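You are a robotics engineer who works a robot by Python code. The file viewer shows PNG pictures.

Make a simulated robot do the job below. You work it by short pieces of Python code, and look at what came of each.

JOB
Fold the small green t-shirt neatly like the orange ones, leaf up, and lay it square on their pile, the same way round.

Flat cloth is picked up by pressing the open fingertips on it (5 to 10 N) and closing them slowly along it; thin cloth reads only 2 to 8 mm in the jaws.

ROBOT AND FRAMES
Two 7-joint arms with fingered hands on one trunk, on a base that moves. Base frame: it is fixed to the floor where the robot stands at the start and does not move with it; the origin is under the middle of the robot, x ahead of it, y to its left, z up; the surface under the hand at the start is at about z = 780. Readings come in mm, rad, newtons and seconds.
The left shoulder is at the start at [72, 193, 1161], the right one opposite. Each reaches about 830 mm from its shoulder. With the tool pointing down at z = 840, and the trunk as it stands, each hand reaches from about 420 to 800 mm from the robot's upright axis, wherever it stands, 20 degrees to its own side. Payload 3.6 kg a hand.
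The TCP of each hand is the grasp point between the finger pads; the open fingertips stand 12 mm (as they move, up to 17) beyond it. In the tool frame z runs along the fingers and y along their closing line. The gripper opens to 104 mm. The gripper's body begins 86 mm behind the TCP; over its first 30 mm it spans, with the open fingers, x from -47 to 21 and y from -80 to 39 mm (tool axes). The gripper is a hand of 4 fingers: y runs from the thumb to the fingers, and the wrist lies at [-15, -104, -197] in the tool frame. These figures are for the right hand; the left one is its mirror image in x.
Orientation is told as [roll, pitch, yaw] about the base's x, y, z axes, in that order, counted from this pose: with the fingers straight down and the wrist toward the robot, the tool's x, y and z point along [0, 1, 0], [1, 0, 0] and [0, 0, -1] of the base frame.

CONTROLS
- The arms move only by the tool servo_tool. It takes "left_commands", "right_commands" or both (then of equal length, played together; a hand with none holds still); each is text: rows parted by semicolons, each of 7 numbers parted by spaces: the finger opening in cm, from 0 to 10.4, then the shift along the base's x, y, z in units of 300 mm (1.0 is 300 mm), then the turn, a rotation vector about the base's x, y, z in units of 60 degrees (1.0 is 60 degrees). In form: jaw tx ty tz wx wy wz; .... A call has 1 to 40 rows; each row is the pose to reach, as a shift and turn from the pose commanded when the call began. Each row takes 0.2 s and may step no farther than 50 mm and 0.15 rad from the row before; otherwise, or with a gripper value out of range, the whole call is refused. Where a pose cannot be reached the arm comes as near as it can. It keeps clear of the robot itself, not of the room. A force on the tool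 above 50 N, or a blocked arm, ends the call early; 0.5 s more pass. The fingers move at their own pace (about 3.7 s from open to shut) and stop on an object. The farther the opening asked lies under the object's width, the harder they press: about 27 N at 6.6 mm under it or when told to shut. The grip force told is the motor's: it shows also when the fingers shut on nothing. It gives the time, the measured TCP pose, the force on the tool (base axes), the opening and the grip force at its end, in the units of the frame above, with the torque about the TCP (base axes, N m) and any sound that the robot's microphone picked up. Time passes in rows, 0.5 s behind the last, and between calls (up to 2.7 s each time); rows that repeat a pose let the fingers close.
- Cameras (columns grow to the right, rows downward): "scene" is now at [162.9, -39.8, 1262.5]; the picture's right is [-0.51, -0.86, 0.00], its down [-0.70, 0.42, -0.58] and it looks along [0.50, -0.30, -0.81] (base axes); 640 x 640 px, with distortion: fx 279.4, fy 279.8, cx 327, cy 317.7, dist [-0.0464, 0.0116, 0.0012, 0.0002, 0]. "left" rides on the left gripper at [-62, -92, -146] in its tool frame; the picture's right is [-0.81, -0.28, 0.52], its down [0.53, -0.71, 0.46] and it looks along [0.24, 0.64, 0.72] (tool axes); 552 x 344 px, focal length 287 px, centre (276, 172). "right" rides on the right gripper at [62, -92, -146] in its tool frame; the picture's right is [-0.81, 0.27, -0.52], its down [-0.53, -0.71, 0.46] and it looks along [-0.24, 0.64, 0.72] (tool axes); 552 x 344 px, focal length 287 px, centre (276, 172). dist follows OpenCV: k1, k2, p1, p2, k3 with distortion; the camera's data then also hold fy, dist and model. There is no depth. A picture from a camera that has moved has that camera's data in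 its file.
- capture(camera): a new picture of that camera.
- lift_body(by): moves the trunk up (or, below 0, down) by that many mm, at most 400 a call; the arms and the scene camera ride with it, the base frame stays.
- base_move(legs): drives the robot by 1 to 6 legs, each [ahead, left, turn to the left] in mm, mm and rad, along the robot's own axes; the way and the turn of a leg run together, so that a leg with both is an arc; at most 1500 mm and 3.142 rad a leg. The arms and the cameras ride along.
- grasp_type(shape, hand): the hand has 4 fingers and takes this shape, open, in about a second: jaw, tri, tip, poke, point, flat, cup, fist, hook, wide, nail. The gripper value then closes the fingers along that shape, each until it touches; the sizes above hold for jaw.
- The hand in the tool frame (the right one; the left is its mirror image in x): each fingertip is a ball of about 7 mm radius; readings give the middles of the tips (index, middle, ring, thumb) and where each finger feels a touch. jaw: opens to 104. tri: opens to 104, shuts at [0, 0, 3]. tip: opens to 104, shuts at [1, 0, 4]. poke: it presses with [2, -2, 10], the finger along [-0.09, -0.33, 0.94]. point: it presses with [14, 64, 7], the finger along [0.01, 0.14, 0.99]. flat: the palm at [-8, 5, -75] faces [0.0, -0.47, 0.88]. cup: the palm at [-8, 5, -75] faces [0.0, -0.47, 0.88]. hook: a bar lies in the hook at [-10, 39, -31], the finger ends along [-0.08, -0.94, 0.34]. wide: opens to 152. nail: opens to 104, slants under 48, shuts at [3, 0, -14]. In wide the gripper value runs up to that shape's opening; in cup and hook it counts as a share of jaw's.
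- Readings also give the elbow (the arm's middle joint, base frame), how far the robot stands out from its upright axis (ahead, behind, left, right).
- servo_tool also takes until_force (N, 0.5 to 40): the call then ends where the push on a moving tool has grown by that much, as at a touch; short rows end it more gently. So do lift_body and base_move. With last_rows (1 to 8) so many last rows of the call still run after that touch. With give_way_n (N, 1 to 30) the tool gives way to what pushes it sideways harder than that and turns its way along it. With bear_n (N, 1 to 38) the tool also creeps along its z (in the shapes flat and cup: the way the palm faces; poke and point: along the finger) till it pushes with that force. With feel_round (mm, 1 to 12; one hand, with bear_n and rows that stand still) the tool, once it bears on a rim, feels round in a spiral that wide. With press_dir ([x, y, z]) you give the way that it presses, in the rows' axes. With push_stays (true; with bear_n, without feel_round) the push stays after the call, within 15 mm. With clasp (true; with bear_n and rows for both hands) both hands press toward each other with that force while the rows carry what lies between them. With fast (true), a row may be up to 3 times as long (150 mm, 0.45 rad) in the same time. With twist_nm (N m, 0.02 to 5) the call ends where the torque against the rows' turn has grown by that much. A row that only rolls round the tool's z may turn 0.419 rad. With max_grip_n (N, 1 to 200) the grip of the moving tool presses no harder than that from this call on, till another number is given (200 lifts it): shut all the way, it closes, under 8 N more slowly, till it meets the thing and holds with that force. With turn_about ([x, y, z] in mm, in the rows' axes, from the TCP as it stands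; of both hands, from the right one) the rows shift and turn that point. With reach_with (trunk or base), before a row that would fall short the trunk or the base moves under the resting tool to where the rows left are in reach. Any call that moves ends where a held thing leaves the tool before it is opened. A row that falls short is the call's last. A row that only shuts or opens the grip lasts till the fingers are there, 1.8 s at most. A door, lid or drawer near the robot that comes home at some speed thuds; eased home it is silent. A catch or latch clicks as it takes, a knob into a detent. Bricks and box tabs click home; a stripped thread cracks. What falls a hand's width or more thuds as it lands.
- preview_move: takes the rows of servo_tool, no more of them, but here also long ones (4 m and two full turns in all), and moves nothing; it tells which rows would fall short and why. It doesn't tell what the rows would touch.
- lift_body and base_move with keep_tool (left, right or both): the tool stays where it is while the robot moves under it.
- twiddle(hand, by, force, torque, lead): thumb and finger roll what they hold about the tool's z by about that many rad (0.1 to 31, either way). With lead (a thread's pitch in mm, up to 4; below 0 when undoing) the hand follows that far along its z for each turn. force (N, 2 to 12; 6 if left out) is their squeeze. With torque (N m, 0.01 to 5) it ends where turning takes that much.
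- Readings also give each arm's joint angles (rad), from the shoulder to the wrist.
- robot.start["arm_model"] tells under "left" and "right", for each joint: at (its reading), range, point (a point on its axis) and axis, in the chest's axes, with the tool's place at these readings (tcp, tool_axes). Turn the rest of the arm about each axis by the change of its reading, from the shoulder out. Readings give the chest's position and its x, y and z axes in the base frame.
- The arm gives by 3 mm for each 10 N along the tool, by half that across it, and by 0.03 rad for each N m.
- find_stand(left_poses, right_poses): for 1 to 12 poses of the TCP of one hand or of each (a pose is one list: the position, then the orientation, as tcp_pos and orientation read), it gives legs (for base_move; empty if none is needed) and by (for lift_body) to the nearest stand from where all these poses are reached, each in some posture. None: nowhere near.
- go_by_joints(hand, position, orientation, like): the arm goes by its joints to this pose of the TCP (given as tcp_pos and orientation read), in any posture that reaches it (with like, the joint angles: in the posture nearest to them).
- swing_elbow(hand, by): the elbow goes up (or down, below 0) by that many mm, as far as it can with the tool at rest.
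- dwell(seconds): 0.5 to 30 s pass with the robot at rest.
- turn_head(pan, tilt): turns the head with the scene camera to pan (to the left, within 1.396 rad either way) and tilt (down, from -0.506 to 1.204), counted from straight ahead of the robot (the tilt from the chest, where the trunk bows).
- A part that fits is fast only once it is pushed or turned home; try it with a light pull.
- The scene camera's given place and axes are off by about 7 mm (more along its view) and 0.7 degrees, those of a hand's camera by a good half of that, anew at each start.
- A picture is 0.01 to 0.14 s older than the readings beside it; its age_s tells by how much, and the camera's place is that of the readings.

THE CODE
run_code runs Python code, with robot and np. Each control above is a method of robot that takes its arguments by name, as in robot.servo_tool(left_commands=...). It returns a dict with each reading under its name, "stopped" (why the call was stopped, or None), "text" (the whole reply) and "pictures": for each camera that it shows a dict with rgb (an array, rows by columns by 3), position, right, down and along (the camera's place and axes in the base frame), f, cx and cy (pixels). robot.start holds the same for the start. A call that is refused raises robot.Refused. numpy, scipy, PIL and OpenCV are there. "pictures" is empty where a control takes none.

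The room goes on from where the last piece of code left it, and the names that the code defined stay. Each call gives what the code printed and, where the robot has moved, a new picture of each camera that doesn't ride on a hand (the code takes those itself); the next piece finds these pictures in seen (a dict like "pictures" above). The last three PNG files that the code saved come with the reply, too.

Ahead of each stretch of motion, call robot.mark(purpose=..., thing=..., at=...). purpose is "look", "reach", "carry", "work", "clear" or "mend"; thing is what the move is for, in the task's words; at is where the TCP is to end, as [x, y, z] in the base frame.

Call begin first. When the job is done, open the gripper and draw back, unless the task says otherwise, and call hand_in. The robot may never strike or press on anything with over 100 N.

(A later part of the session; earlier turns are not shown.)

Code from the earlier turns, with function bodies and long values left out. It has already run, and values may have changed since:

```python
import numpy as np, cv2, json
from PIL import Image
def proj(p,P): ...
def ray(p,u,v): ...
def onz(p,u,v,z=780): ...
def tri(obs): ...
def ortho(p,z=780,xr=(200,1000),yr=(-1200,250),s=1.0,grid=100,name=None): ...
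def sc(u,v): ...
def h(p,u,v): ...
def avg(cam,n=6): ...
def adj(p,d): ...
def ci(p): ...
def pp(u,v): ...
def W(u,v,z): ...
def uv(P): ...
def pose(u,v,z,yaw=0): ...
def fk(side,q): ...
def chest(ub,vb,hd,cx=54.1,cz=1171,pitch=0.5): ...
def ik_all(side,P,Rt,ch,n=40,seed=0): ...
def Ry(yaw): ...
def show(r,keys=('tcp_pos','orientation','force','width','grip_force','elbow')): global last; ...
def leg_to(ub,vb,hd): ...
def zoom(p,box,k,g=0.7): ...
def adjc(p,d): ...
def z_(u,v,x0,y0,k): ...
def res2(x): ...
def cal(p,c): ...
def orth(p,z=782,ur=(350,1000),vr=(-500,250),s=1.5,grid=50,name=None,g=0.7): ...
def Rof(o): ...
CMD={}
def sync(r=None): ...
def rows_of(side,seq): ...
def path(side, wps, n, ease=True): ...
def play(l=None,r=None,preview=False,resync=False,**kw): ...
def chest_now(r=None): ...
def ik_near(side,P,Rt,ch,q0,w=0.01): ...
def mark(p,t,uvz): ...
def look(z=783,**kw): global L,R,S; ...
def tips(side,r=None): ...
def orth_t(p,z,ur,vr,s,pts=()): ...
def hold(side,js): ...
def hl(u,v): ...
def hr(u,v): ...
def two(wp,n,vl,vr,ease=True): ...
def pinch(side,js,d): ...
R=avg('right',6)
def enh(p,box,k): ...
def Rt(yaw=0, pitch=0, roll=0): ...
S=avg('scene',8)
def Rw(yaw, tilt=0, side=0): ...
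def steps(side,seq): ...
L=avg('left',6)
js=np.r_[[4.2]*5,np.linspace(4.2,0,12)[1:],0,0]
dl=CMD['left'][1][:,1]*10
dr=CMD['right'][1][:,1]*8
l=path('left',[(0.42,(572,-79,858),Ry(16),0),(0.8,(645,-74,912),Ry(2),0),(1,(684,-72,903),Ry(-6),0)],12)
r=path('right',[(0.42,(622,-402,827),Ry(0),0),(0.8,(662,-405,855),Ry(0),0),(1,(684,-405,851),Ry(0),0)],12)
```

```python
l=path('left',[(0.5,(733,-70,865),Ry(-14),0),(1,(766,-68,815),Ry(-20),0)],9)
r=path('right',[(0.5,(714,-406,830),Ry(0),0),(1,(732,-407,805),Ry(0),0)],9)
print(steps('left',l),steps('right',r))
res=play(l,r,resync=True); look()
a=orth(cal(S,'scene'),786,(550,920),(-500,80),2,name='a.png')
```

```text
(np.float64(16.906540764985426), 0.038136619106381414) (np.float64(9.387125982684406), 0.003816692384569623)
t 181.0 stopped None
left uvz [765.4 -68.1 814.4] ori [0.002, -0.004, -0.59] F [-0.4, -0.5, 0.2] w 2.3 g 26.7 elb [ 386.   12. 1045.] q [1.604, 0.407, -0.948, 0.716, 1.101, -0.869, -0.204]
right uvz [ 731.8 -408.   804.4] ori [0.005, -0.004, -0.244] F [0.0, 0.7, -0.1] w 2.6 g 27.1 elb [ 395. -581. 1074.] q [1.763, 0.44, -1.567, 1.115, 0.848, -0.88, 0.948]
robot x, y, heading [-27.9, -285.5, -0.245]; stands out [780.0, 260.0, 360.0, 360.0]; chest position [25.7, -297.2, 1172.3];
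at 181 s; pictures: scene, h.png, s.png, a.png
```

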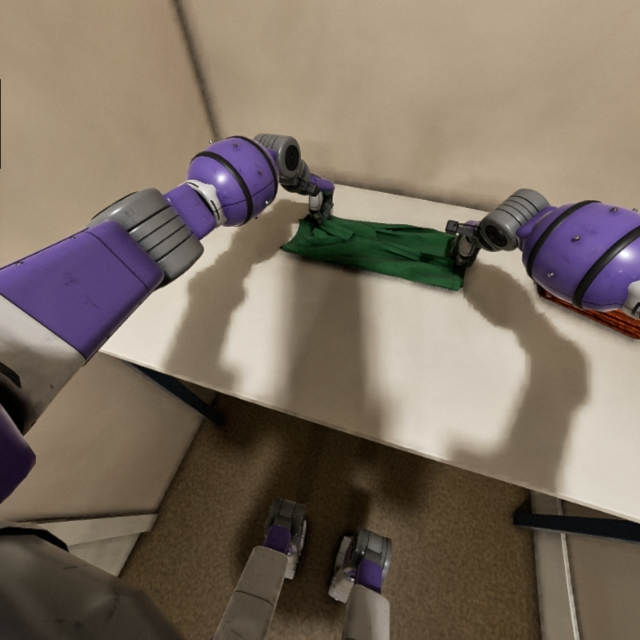

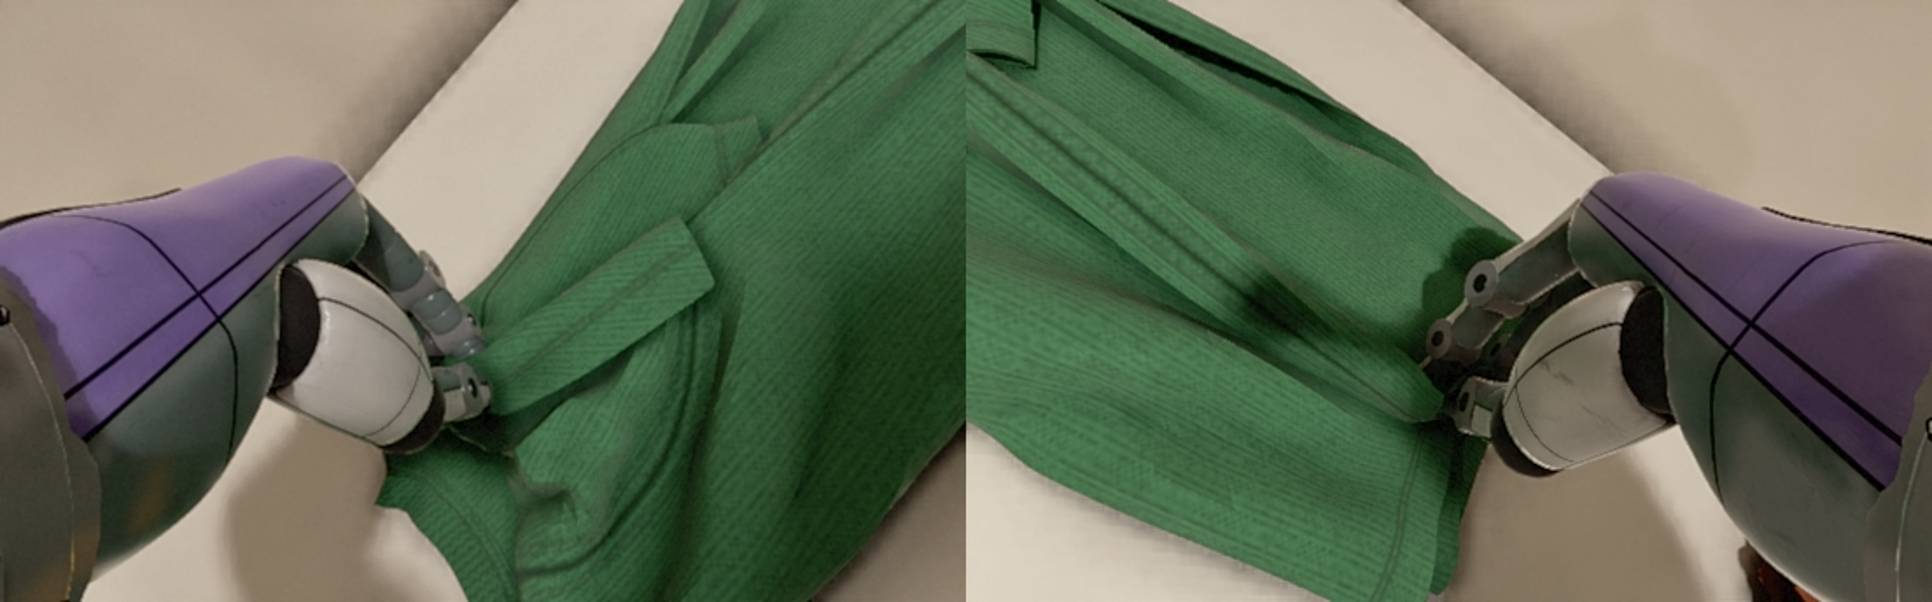

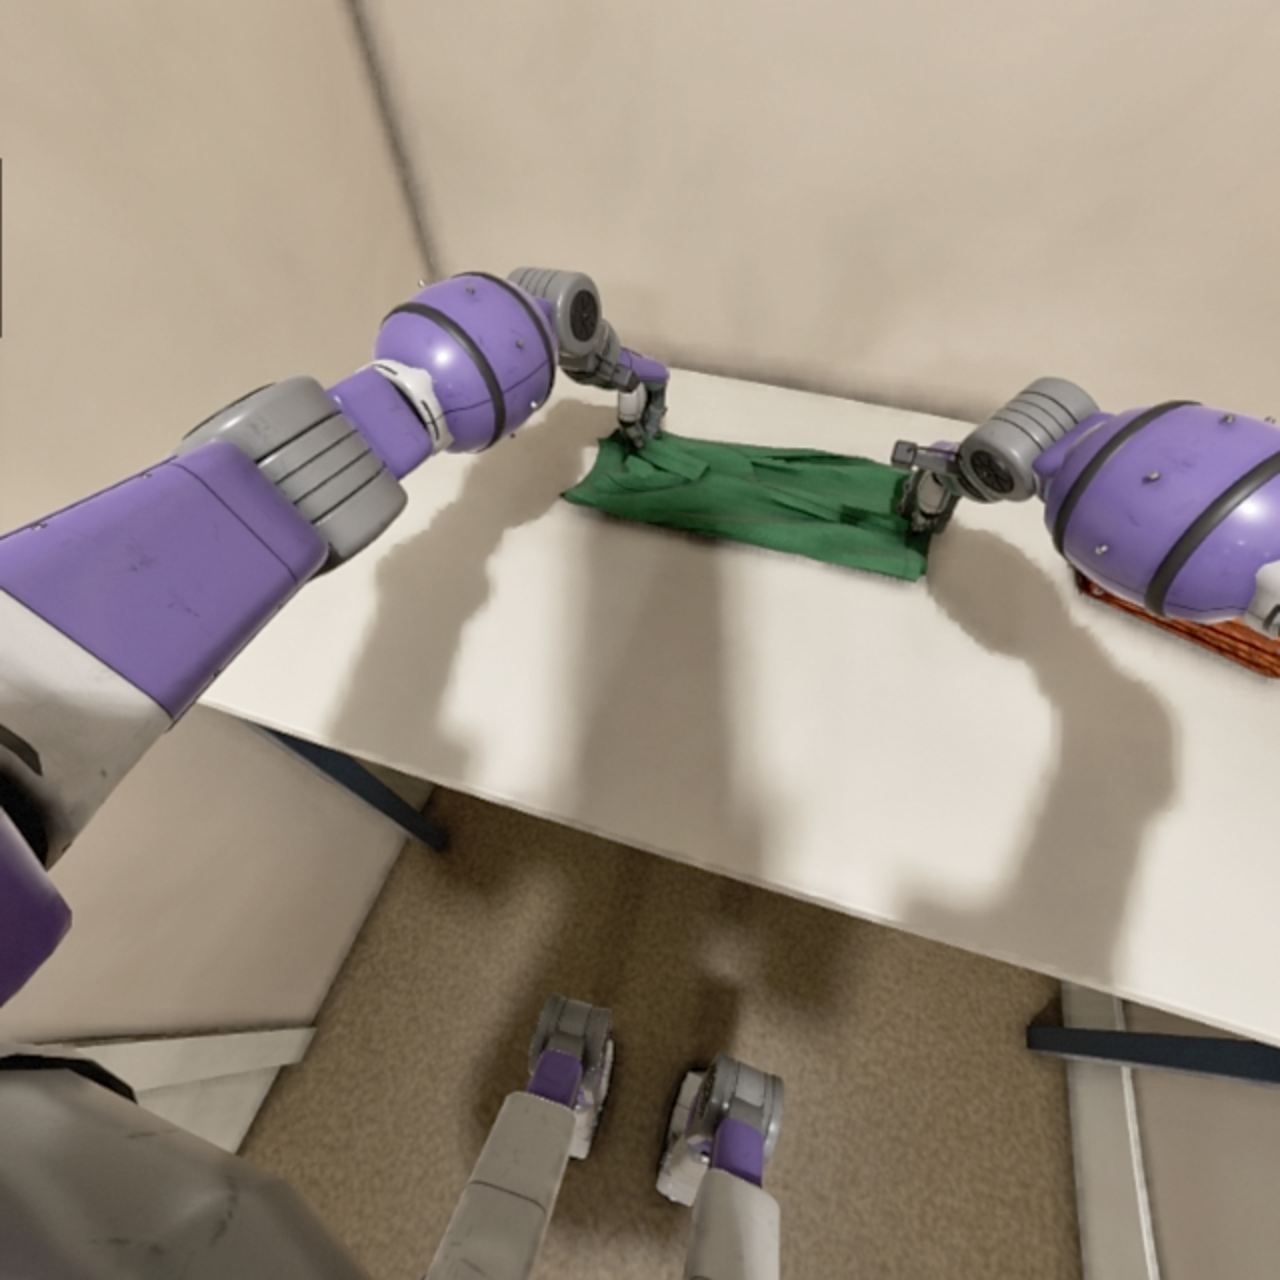

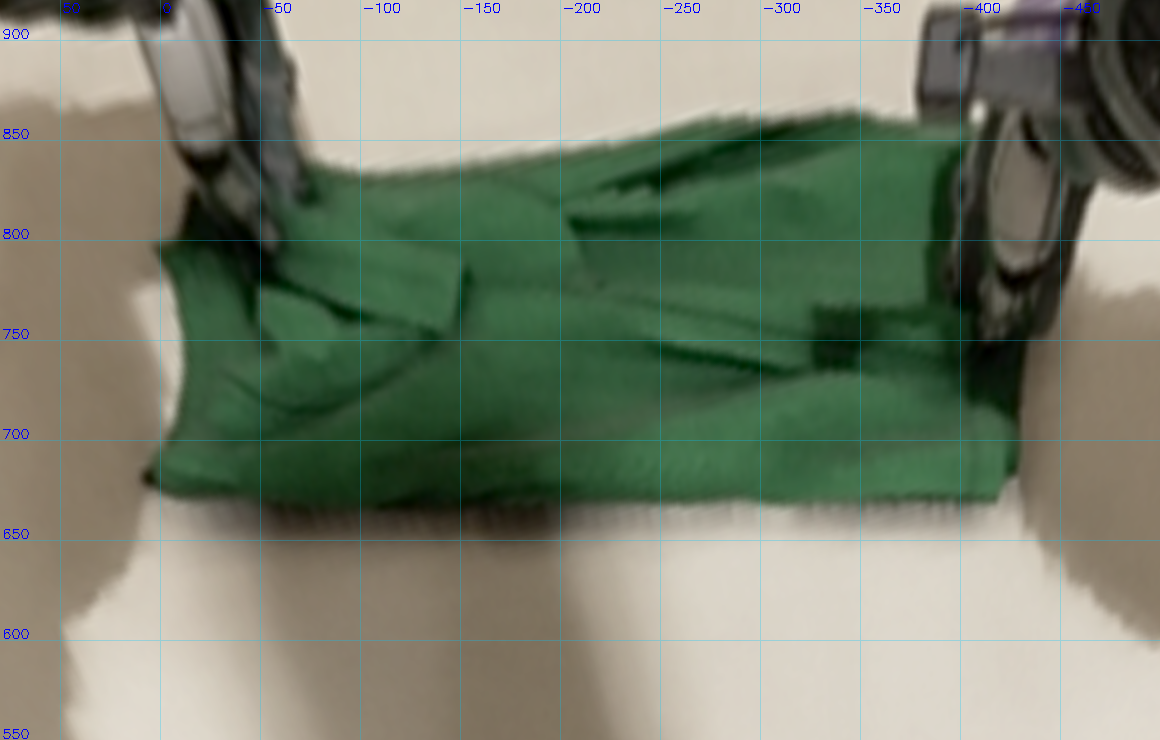

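```python
b=orth(cal(L,'left'),795,(600,900),(-480,40),2.5,name='b.png')
c=orth(cal(R,'right'),795,(600,900),(-480,40),2.5,name='c.png')
a=orth(cal(S,'scene'),795,(600,900),(-480,40),2.5,name='a.png')
print(uv(L['position']),uv(R['position']))
```

```text
[658.541 -95.66  960.5  ] [ 639.853 -345.765  950.7  ]
at 181 s; pictures: b.png, c.png, a.png
```

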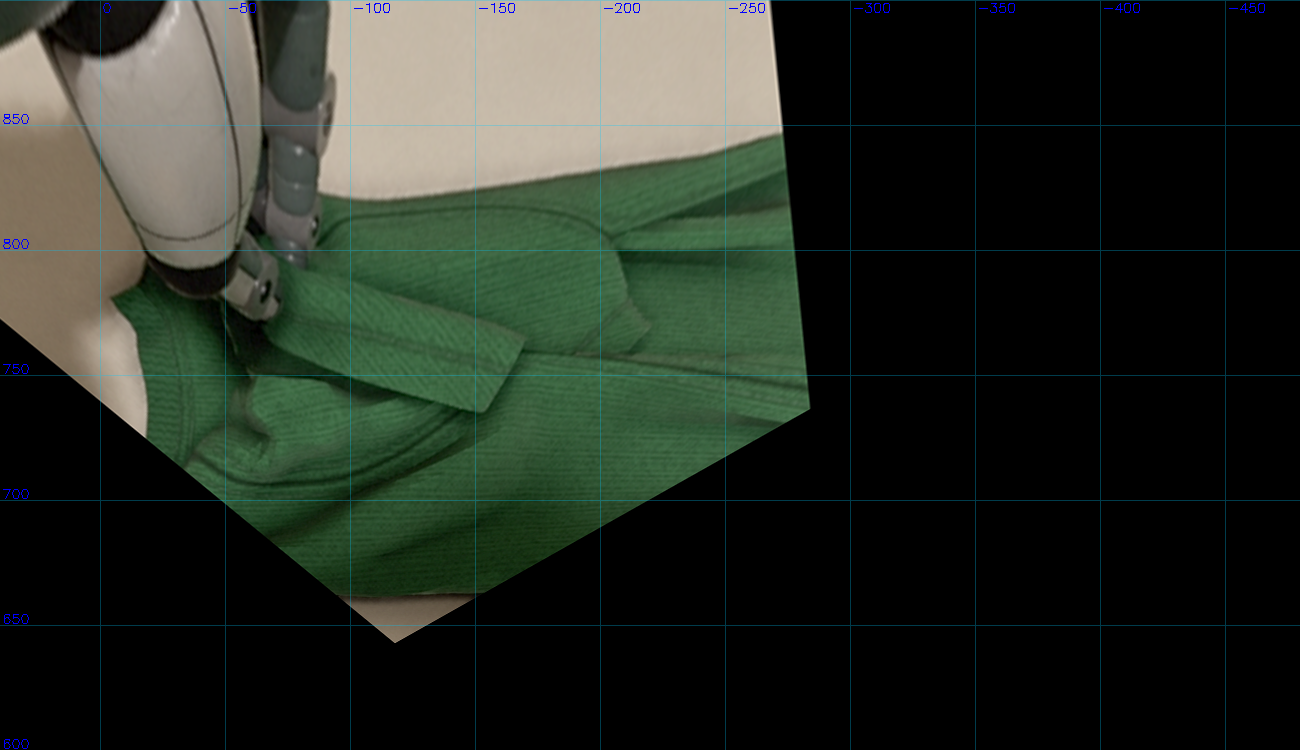

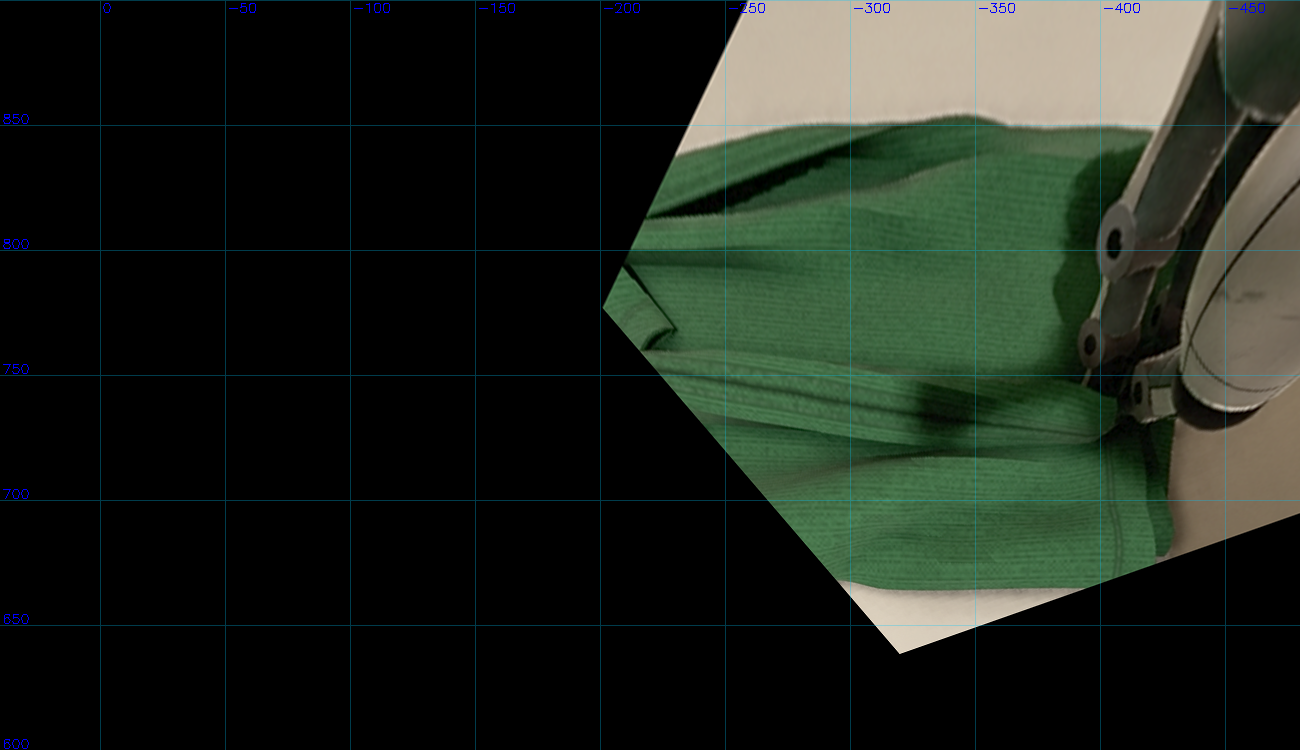

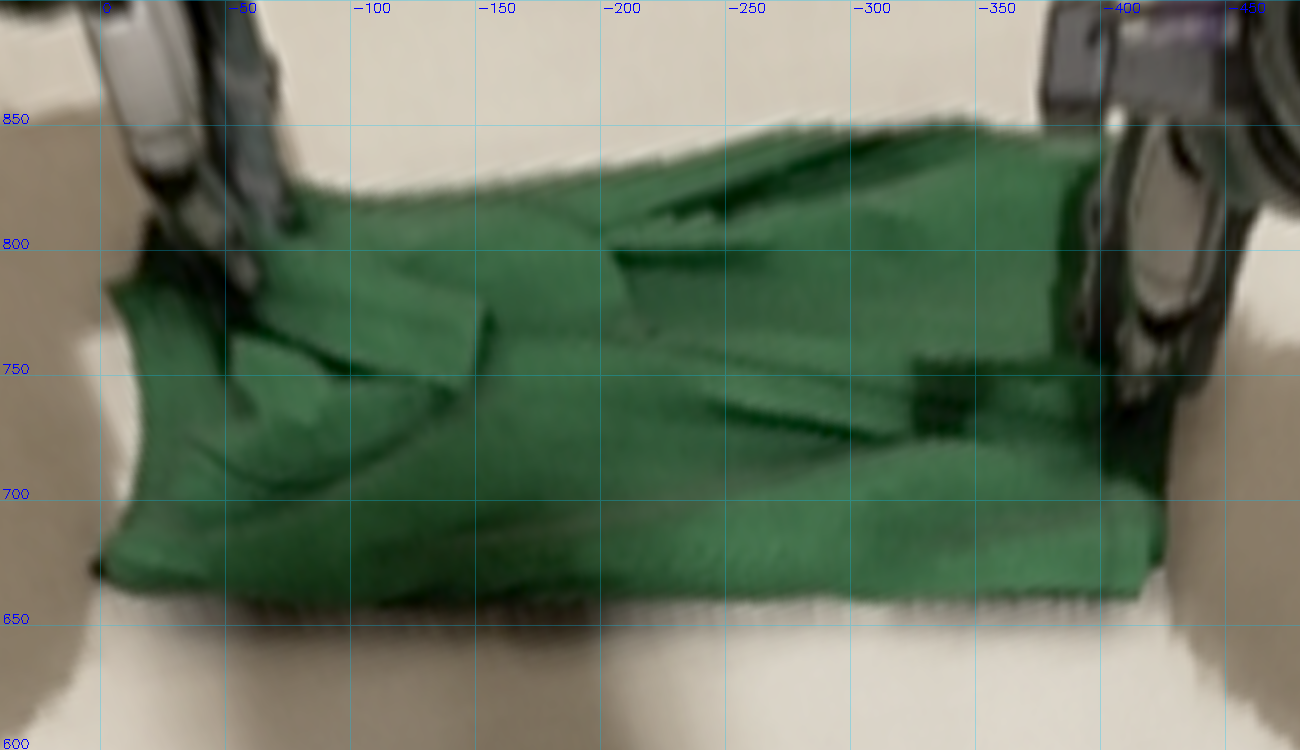

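```python
mark('mend','green t-shirt (widen the near fold)',(733,-76,812))
l=path('left',[(0.25,(722,-73,866),Ry(-14),0),(0.5,(668,-76,888),Ry(-8),0),(0.75,(698,-76,852),Ry(-16),0),(1,(733,-76,813),Ry(-22),0)],18)
r=path('right',[(0.25,(712,-408,826),Ry(0),0),(0.5,(684,-410,840),Ry(0),0),(0.75,(704,-412,822),Ry(0),0),(1,(725,-413,803),Ry(0),0)],18)
print(steps('left',l),steps('right',r))
res=play(l,r,resync=True); look()
def ov(z=795,ur=(600,900),vr=(-480,40),s=2.5,cams='SLR'):
    ims=[orth(cal({'S':S,'L':L,'R':R}[c],{'S':'scene','L':'left','R':'right'}[c]),z,ur,vr,s) for c in cams]
    if len(ims)==3:
        m=(ims[1].sum(2)<120)[...,None]&(np.arange(ims[1].shape[1])[None,:,None]>0)
        ims=[ims[0],np.maximum(ims[1],ims[2])]
    Image.fromarray(np.vstack(ims)).save('a.png')
ov()
```

```text
(np.float64(21.0768846776327), 0.049828718953790145) (np.float64(11.249438358451126), 0.0015807867393431187)
t 185.0 stopped None
left uvz [733.4 -76.2 814.1] ori [0.0, -0.002, -0.627] F [-0.8, -0.7, 0.0] w 2.3 g 27.1 elb [ 363.   52. 1036.] q [1.545, 0.548, -1.028, 1.012, 1.094, -0.887, -0.044]
right uvz [ 724.3 -412.3  803. ] ori [0.003, 0.003, -0.243] F [0.0, 0.4, -0.1] w 2.6 g 26.7 elb [ 393. -589. 1078.] q [1.78, 0.466, -1.609, 1.159, 0.86, -0.878, 0.977]
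robot x, y, heading [-27.9, -285.5, -0.245]; stands out [740.0, 260.0, 410.0, 370.0]; chest position [25.7, -297.1, 1172.0];
at 185 s; pictures: scene, h.png, s.png, a.png
```

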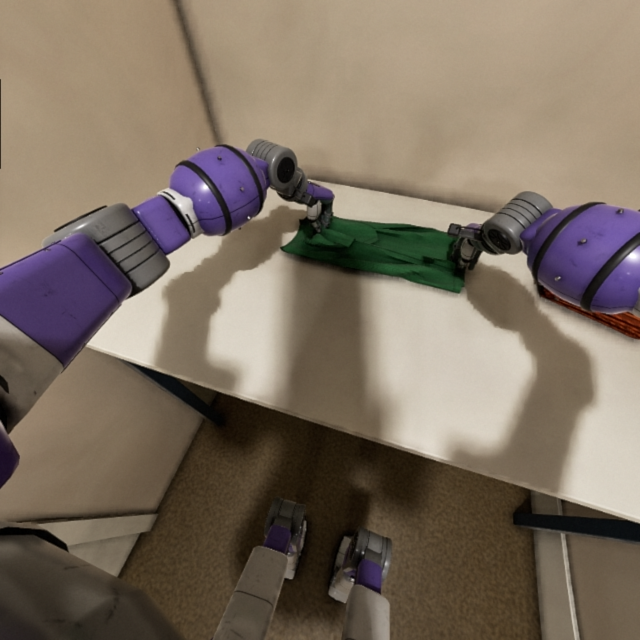

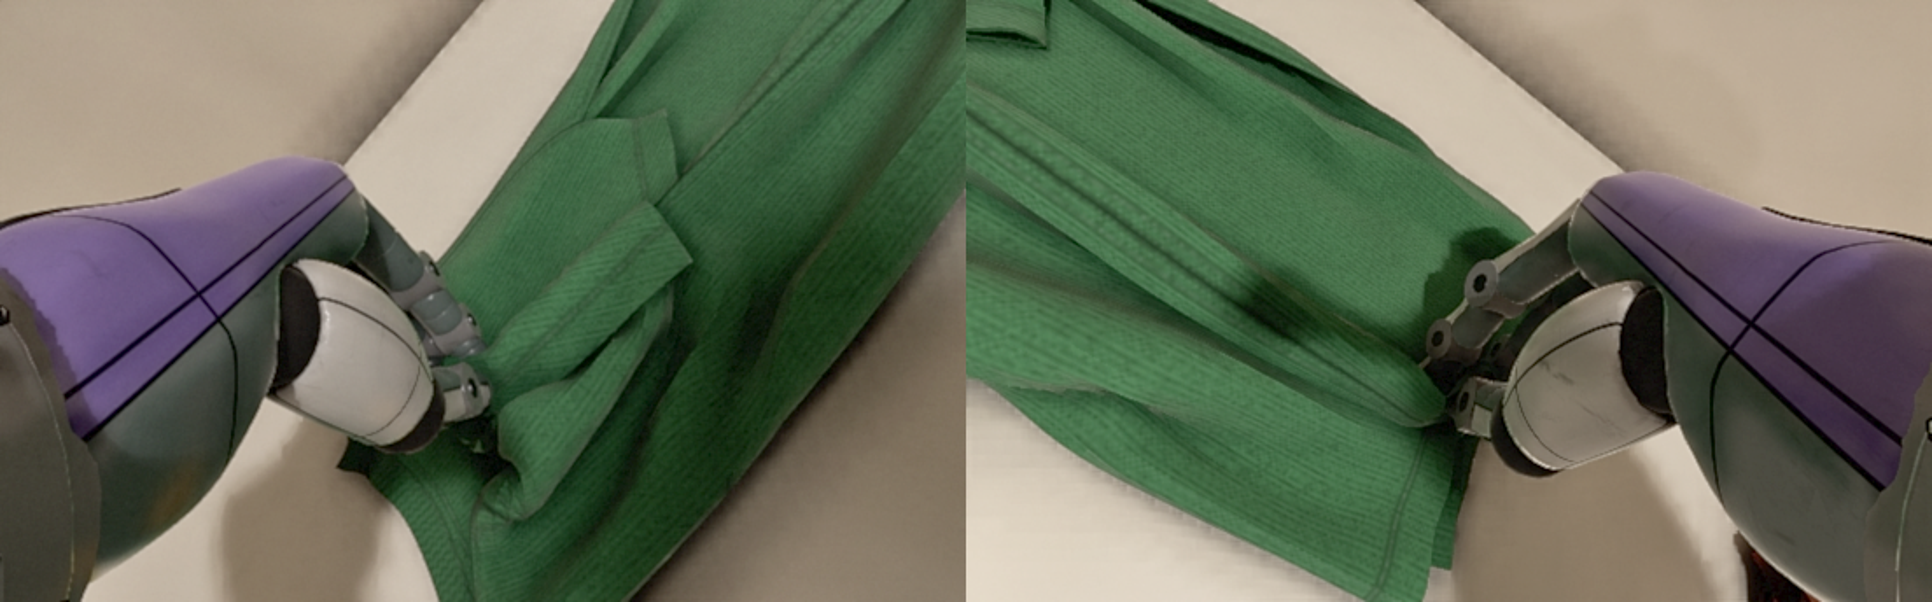

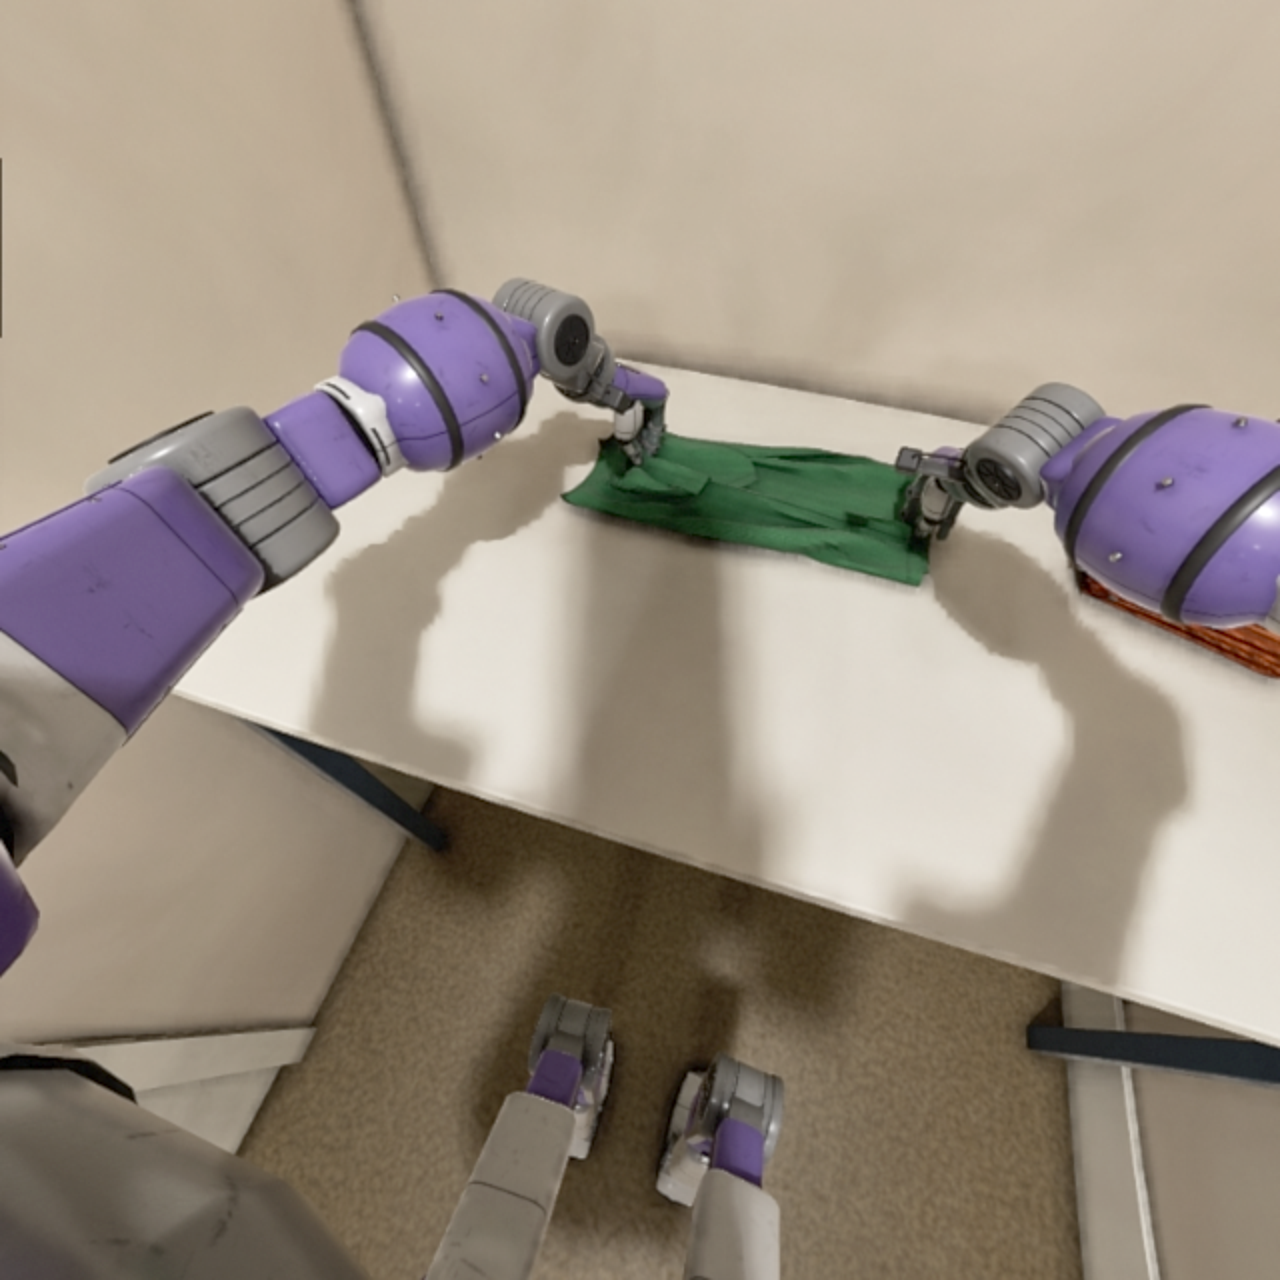

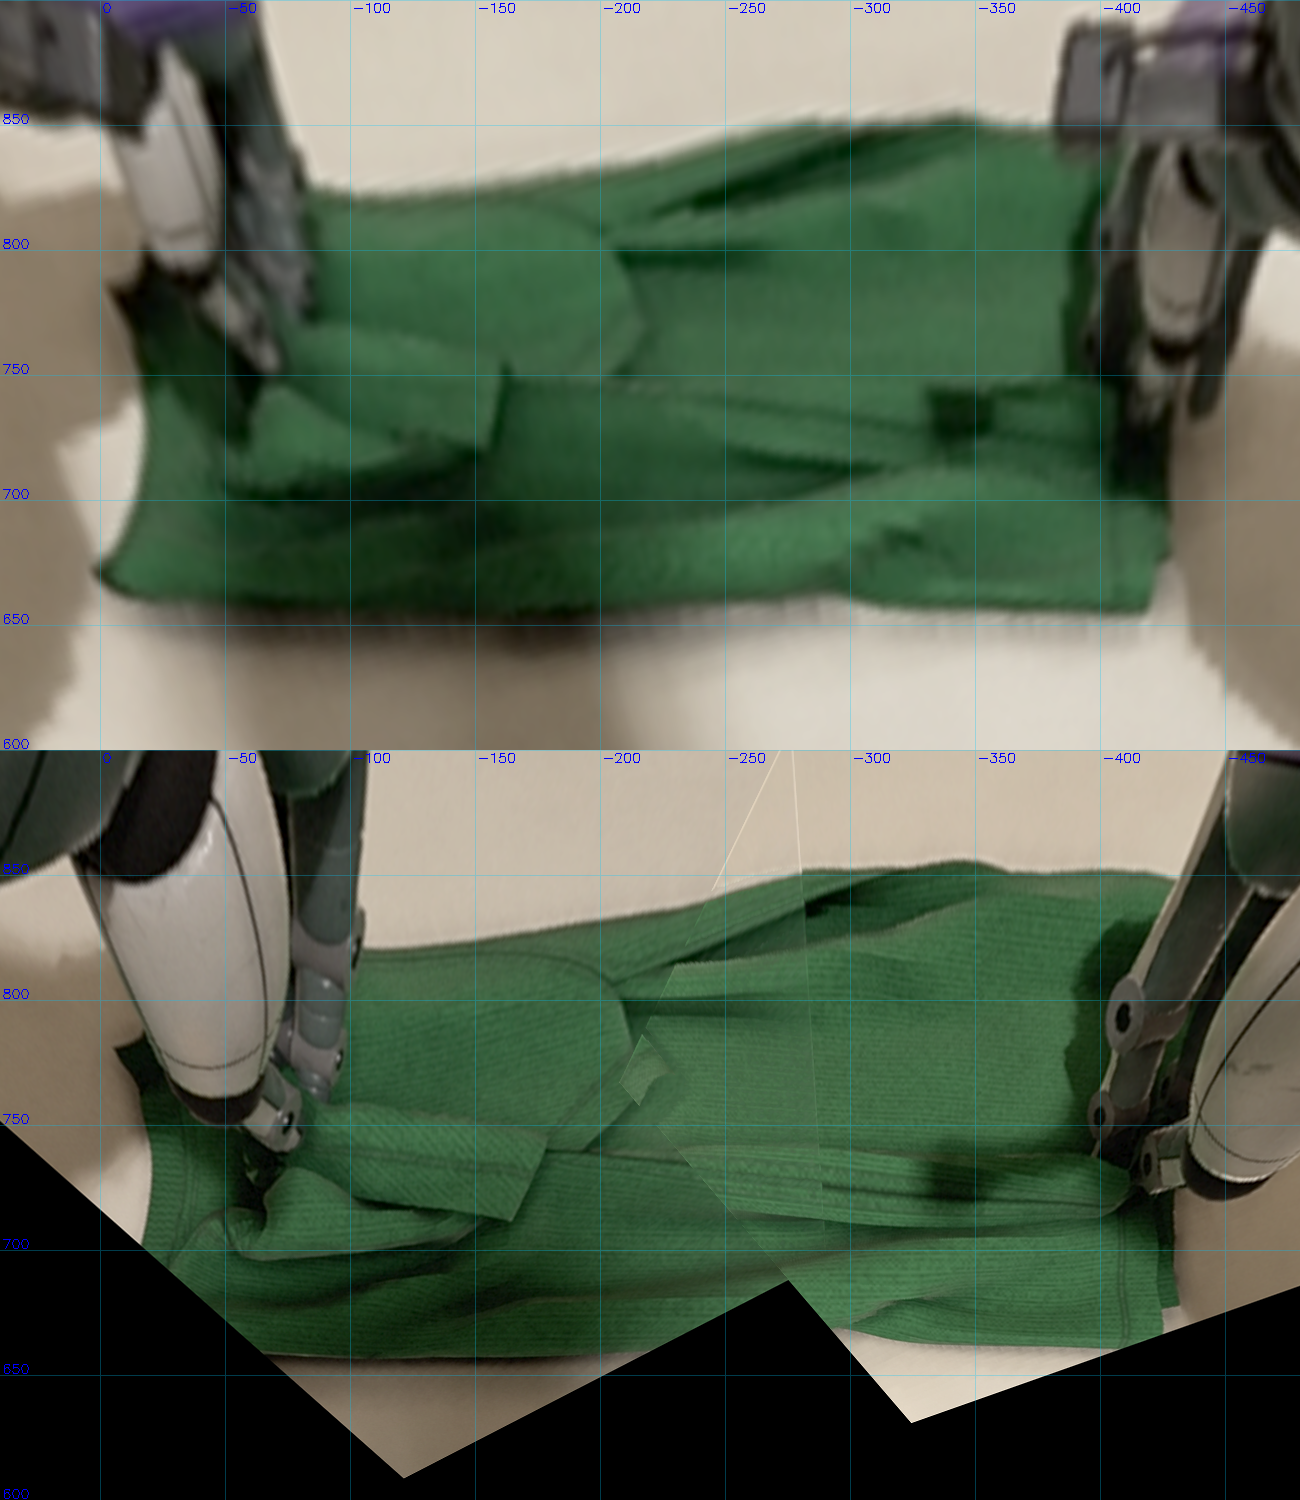

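```python
mark('mend','green t-shirt (widen the near fold)',(672,-78,858))
l=path('left',[(0.35,(700,-77,868),Ry(-14),0),(0.7,(640,-80,886),Ry(-4),0),(1,(668,-79,858),Ry(-10),0)],14)
r=path('right',[(0.35,(700,-411,826),Ry(0),0),(0.7,(664,-409,838),Ry(0),0),(1,(684,-408,824),Ry(0),0)],14)
print(steps('left',l),steps('right',r))
res=play(l,r,resync=True); look(); ov()
```

```text
(np.float64(21.739136536497277), 0.06102470692210567) (np.float64(13.25235309899475), 0.001061223790476452)
t 188.1 stopped None
left uvz [667.9 -78.6 857.2] ori [-0.002, 0.005, -0.415] F [-0.3, -0.5, 0.2] w 2.3 g 26.9 elb [ 324.  108. 1040.] q [1.477, 0.763, -1.023, 1.552, 0.84, -1.101, 0.539]
right uvz [ 684.1 -408.3  823.9] ori [-0.005, 0.002, -0.243] F [0.0, 0.1, -0.1] w 2.6 g 26.9 elb [ 379. -621. 1084.] q [1.785, 0.579, -1.585, 1.44, 0.773, -1.016, 1.105]
robot x, y, heading [-27.9, -285.6, -0.245]; stands out [690.0, 260.0, 470.0, 410.0]; chest position [25.8, -297.3, 1172.1];
at 189 s; pictures: scene, h.png, s.png, a.png
```

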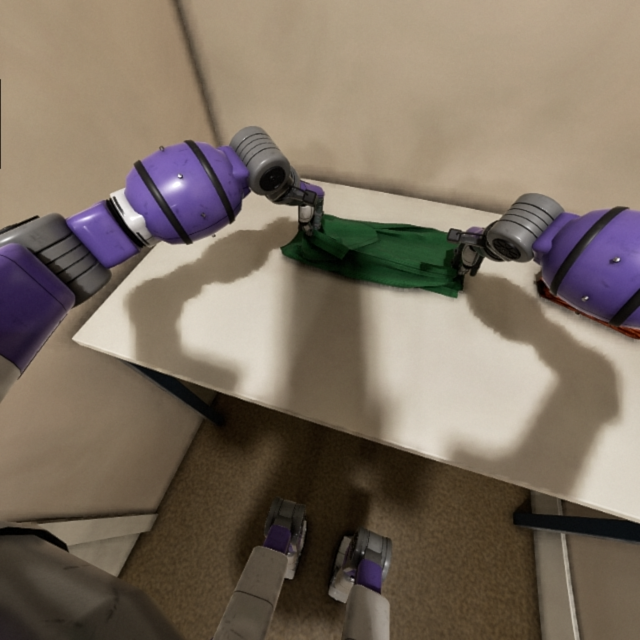

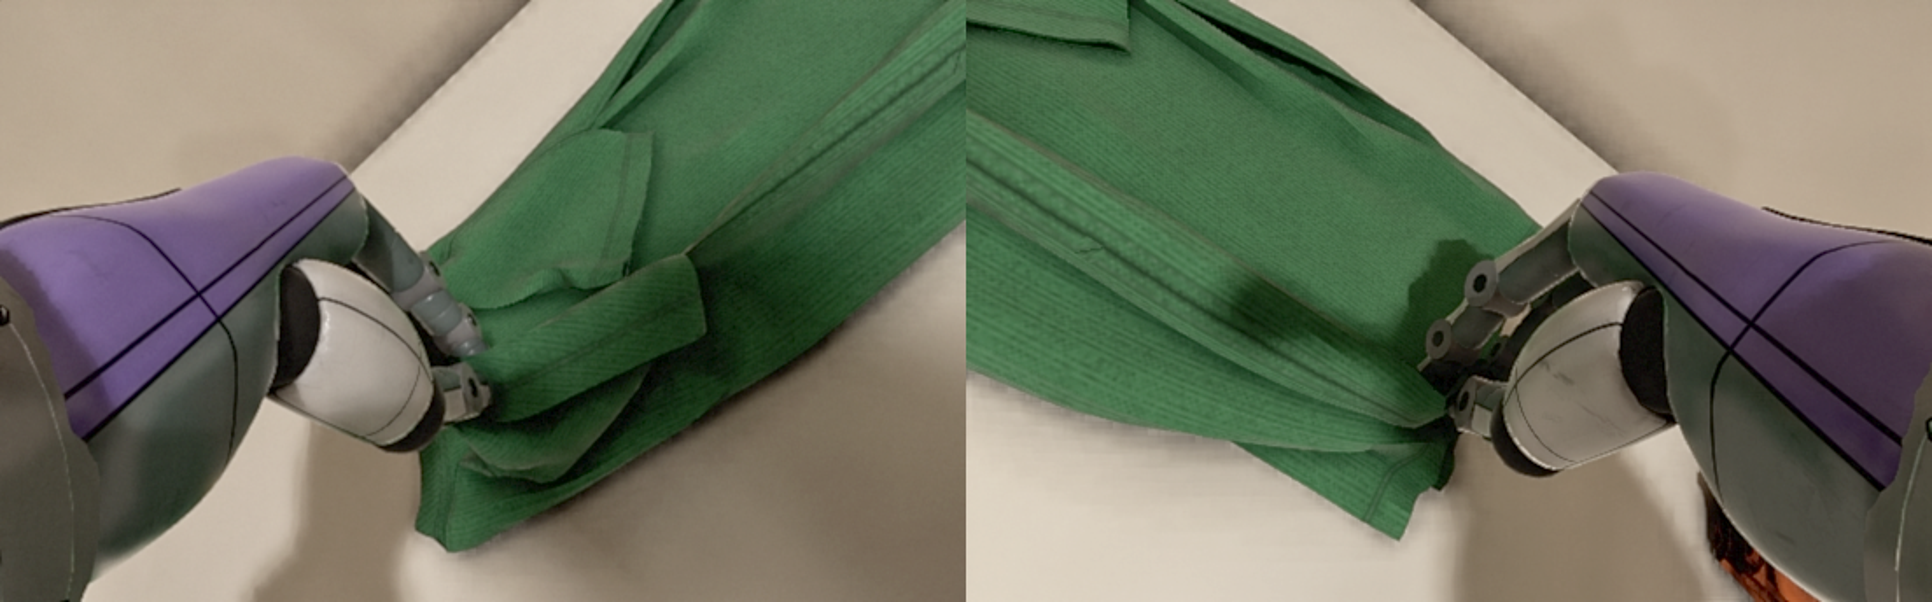

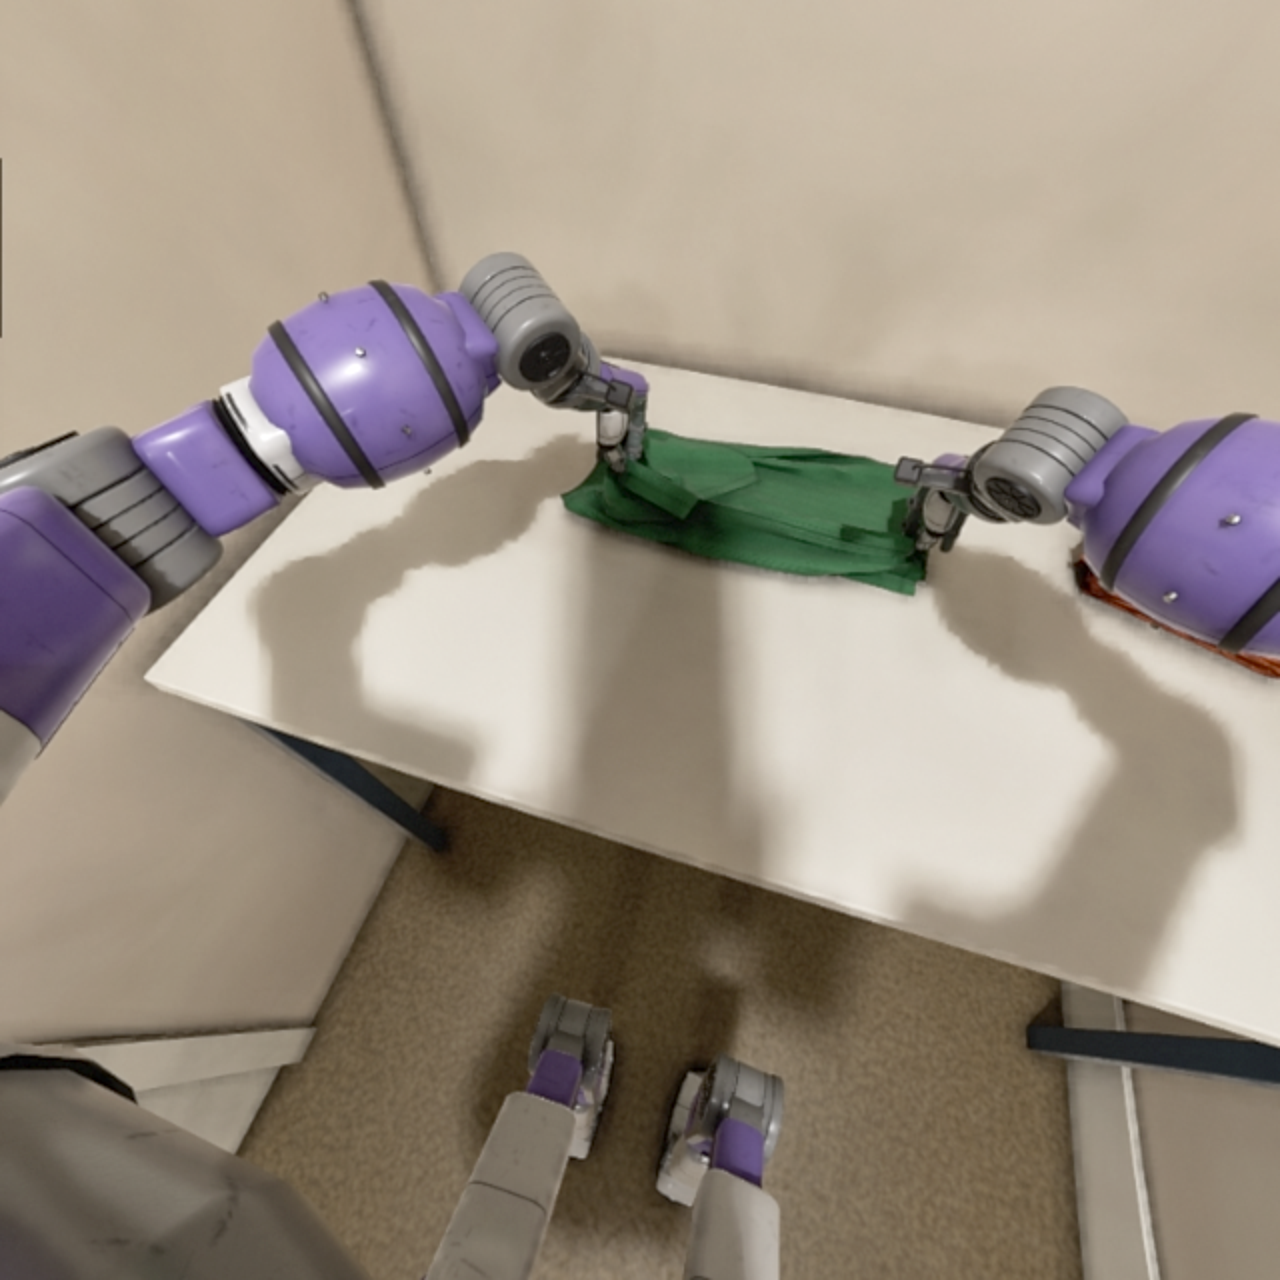

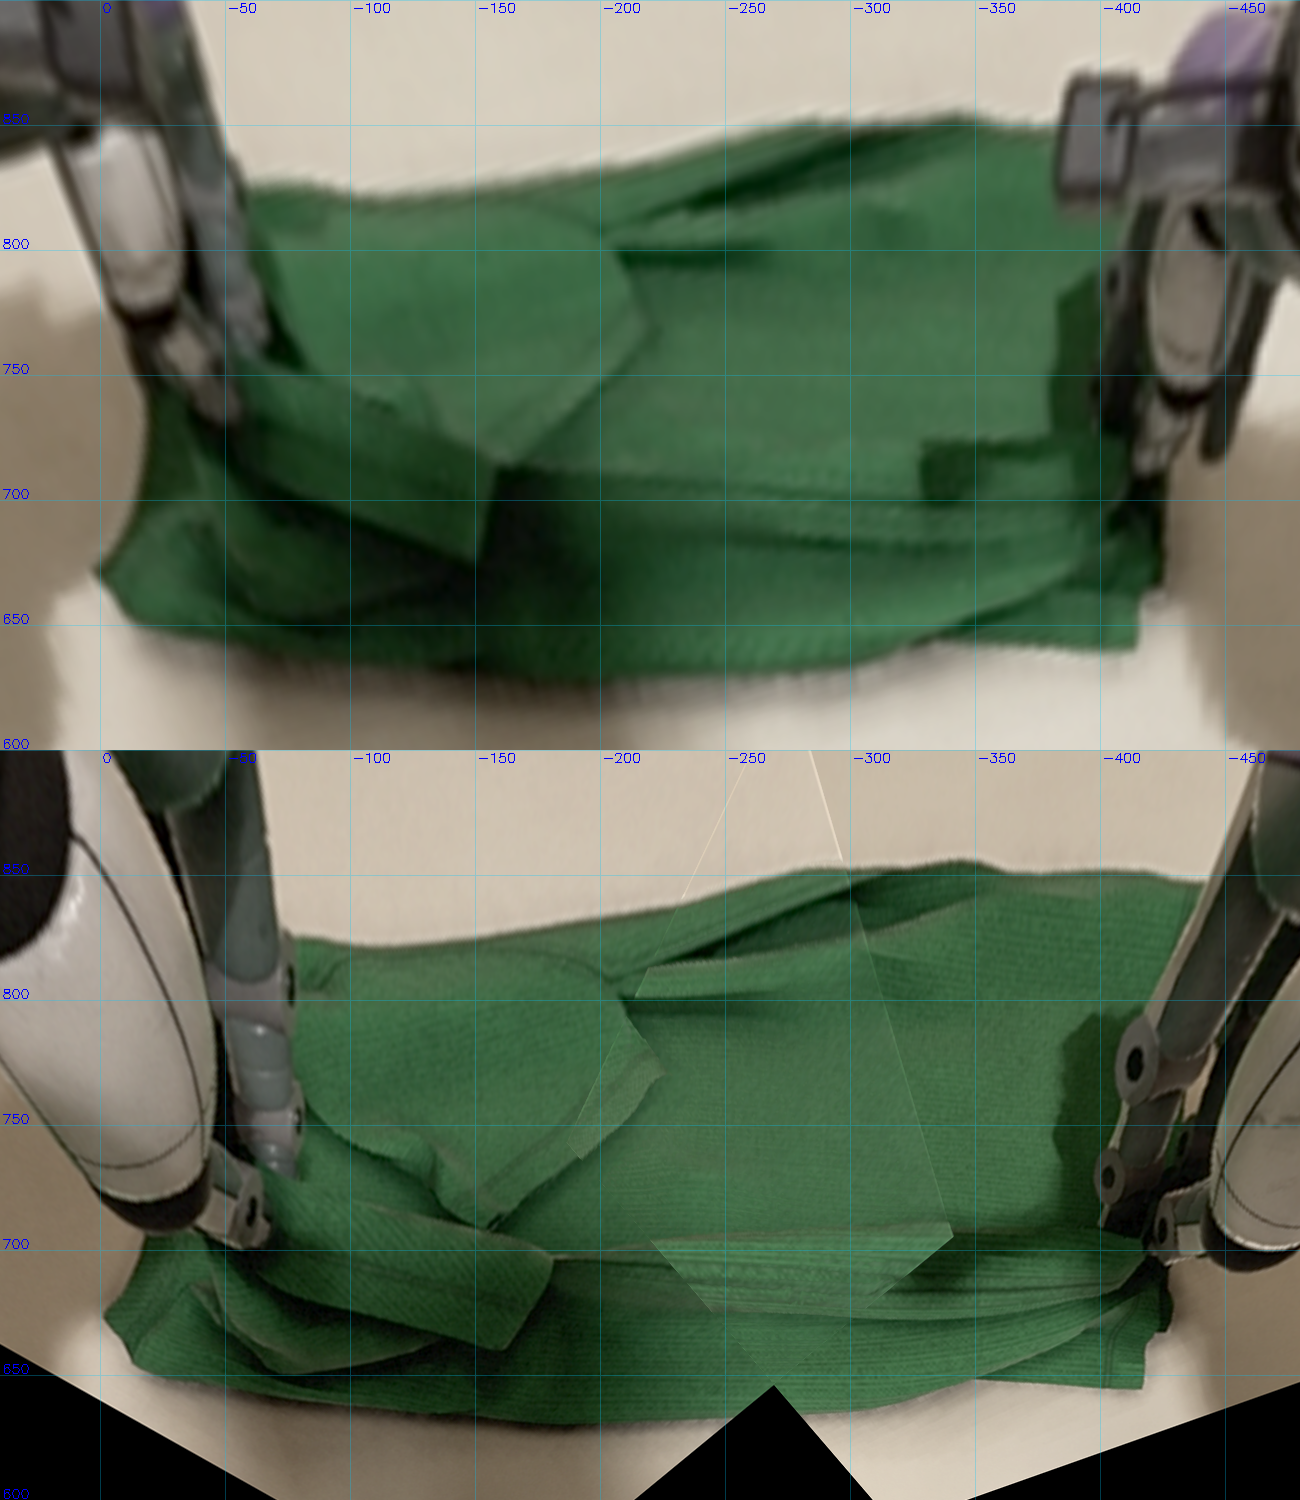

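```python
mark('work','green t-shirt (near side fold)',(746,-76,808))
l=path('left',[(0.5,(708,-78,833),Ry(-16),0),(1,(746,-77,809),Ry(-22),0)],9)
r=path('right',[(0.5,(701,-407,811),Ry(0),0),(1,(717,-406,799),Ry(0),0)],9)
res=play(l,r,resync=True); look(); ov()
```

```text
t 190.7 stopped None
left uvz [745.8 -78.5 809.3] ori [0.002, 0.0, -0.63] F [-0.6, -0.5, 0.1] w 2.3 g 26.9 elb [ 373.   34. 1038.] q [1.567, 0.487, -1.016, 0.892, 1.117, -0.871, -0.12]
right uvz [ 717.1 -406.7  798.9] ori [0.005, -0.003, -0.243] F [-0.1, 0.3, -0.2] w 2.6 g 26.9 elb [ 390. -592. 1074.] q [1.759, 0.475, -1.597, 1.203, 0.812, -0.892, 1.018]
robot x, y, heading [-27.9, -285.5, -0.245]; stands out [760.0, 260.0, 390.0, 380.0]; chest position [25.7, -297.4, 1172.4];
at 191 s; pictures: scene, h.png, s.png, a.png
```

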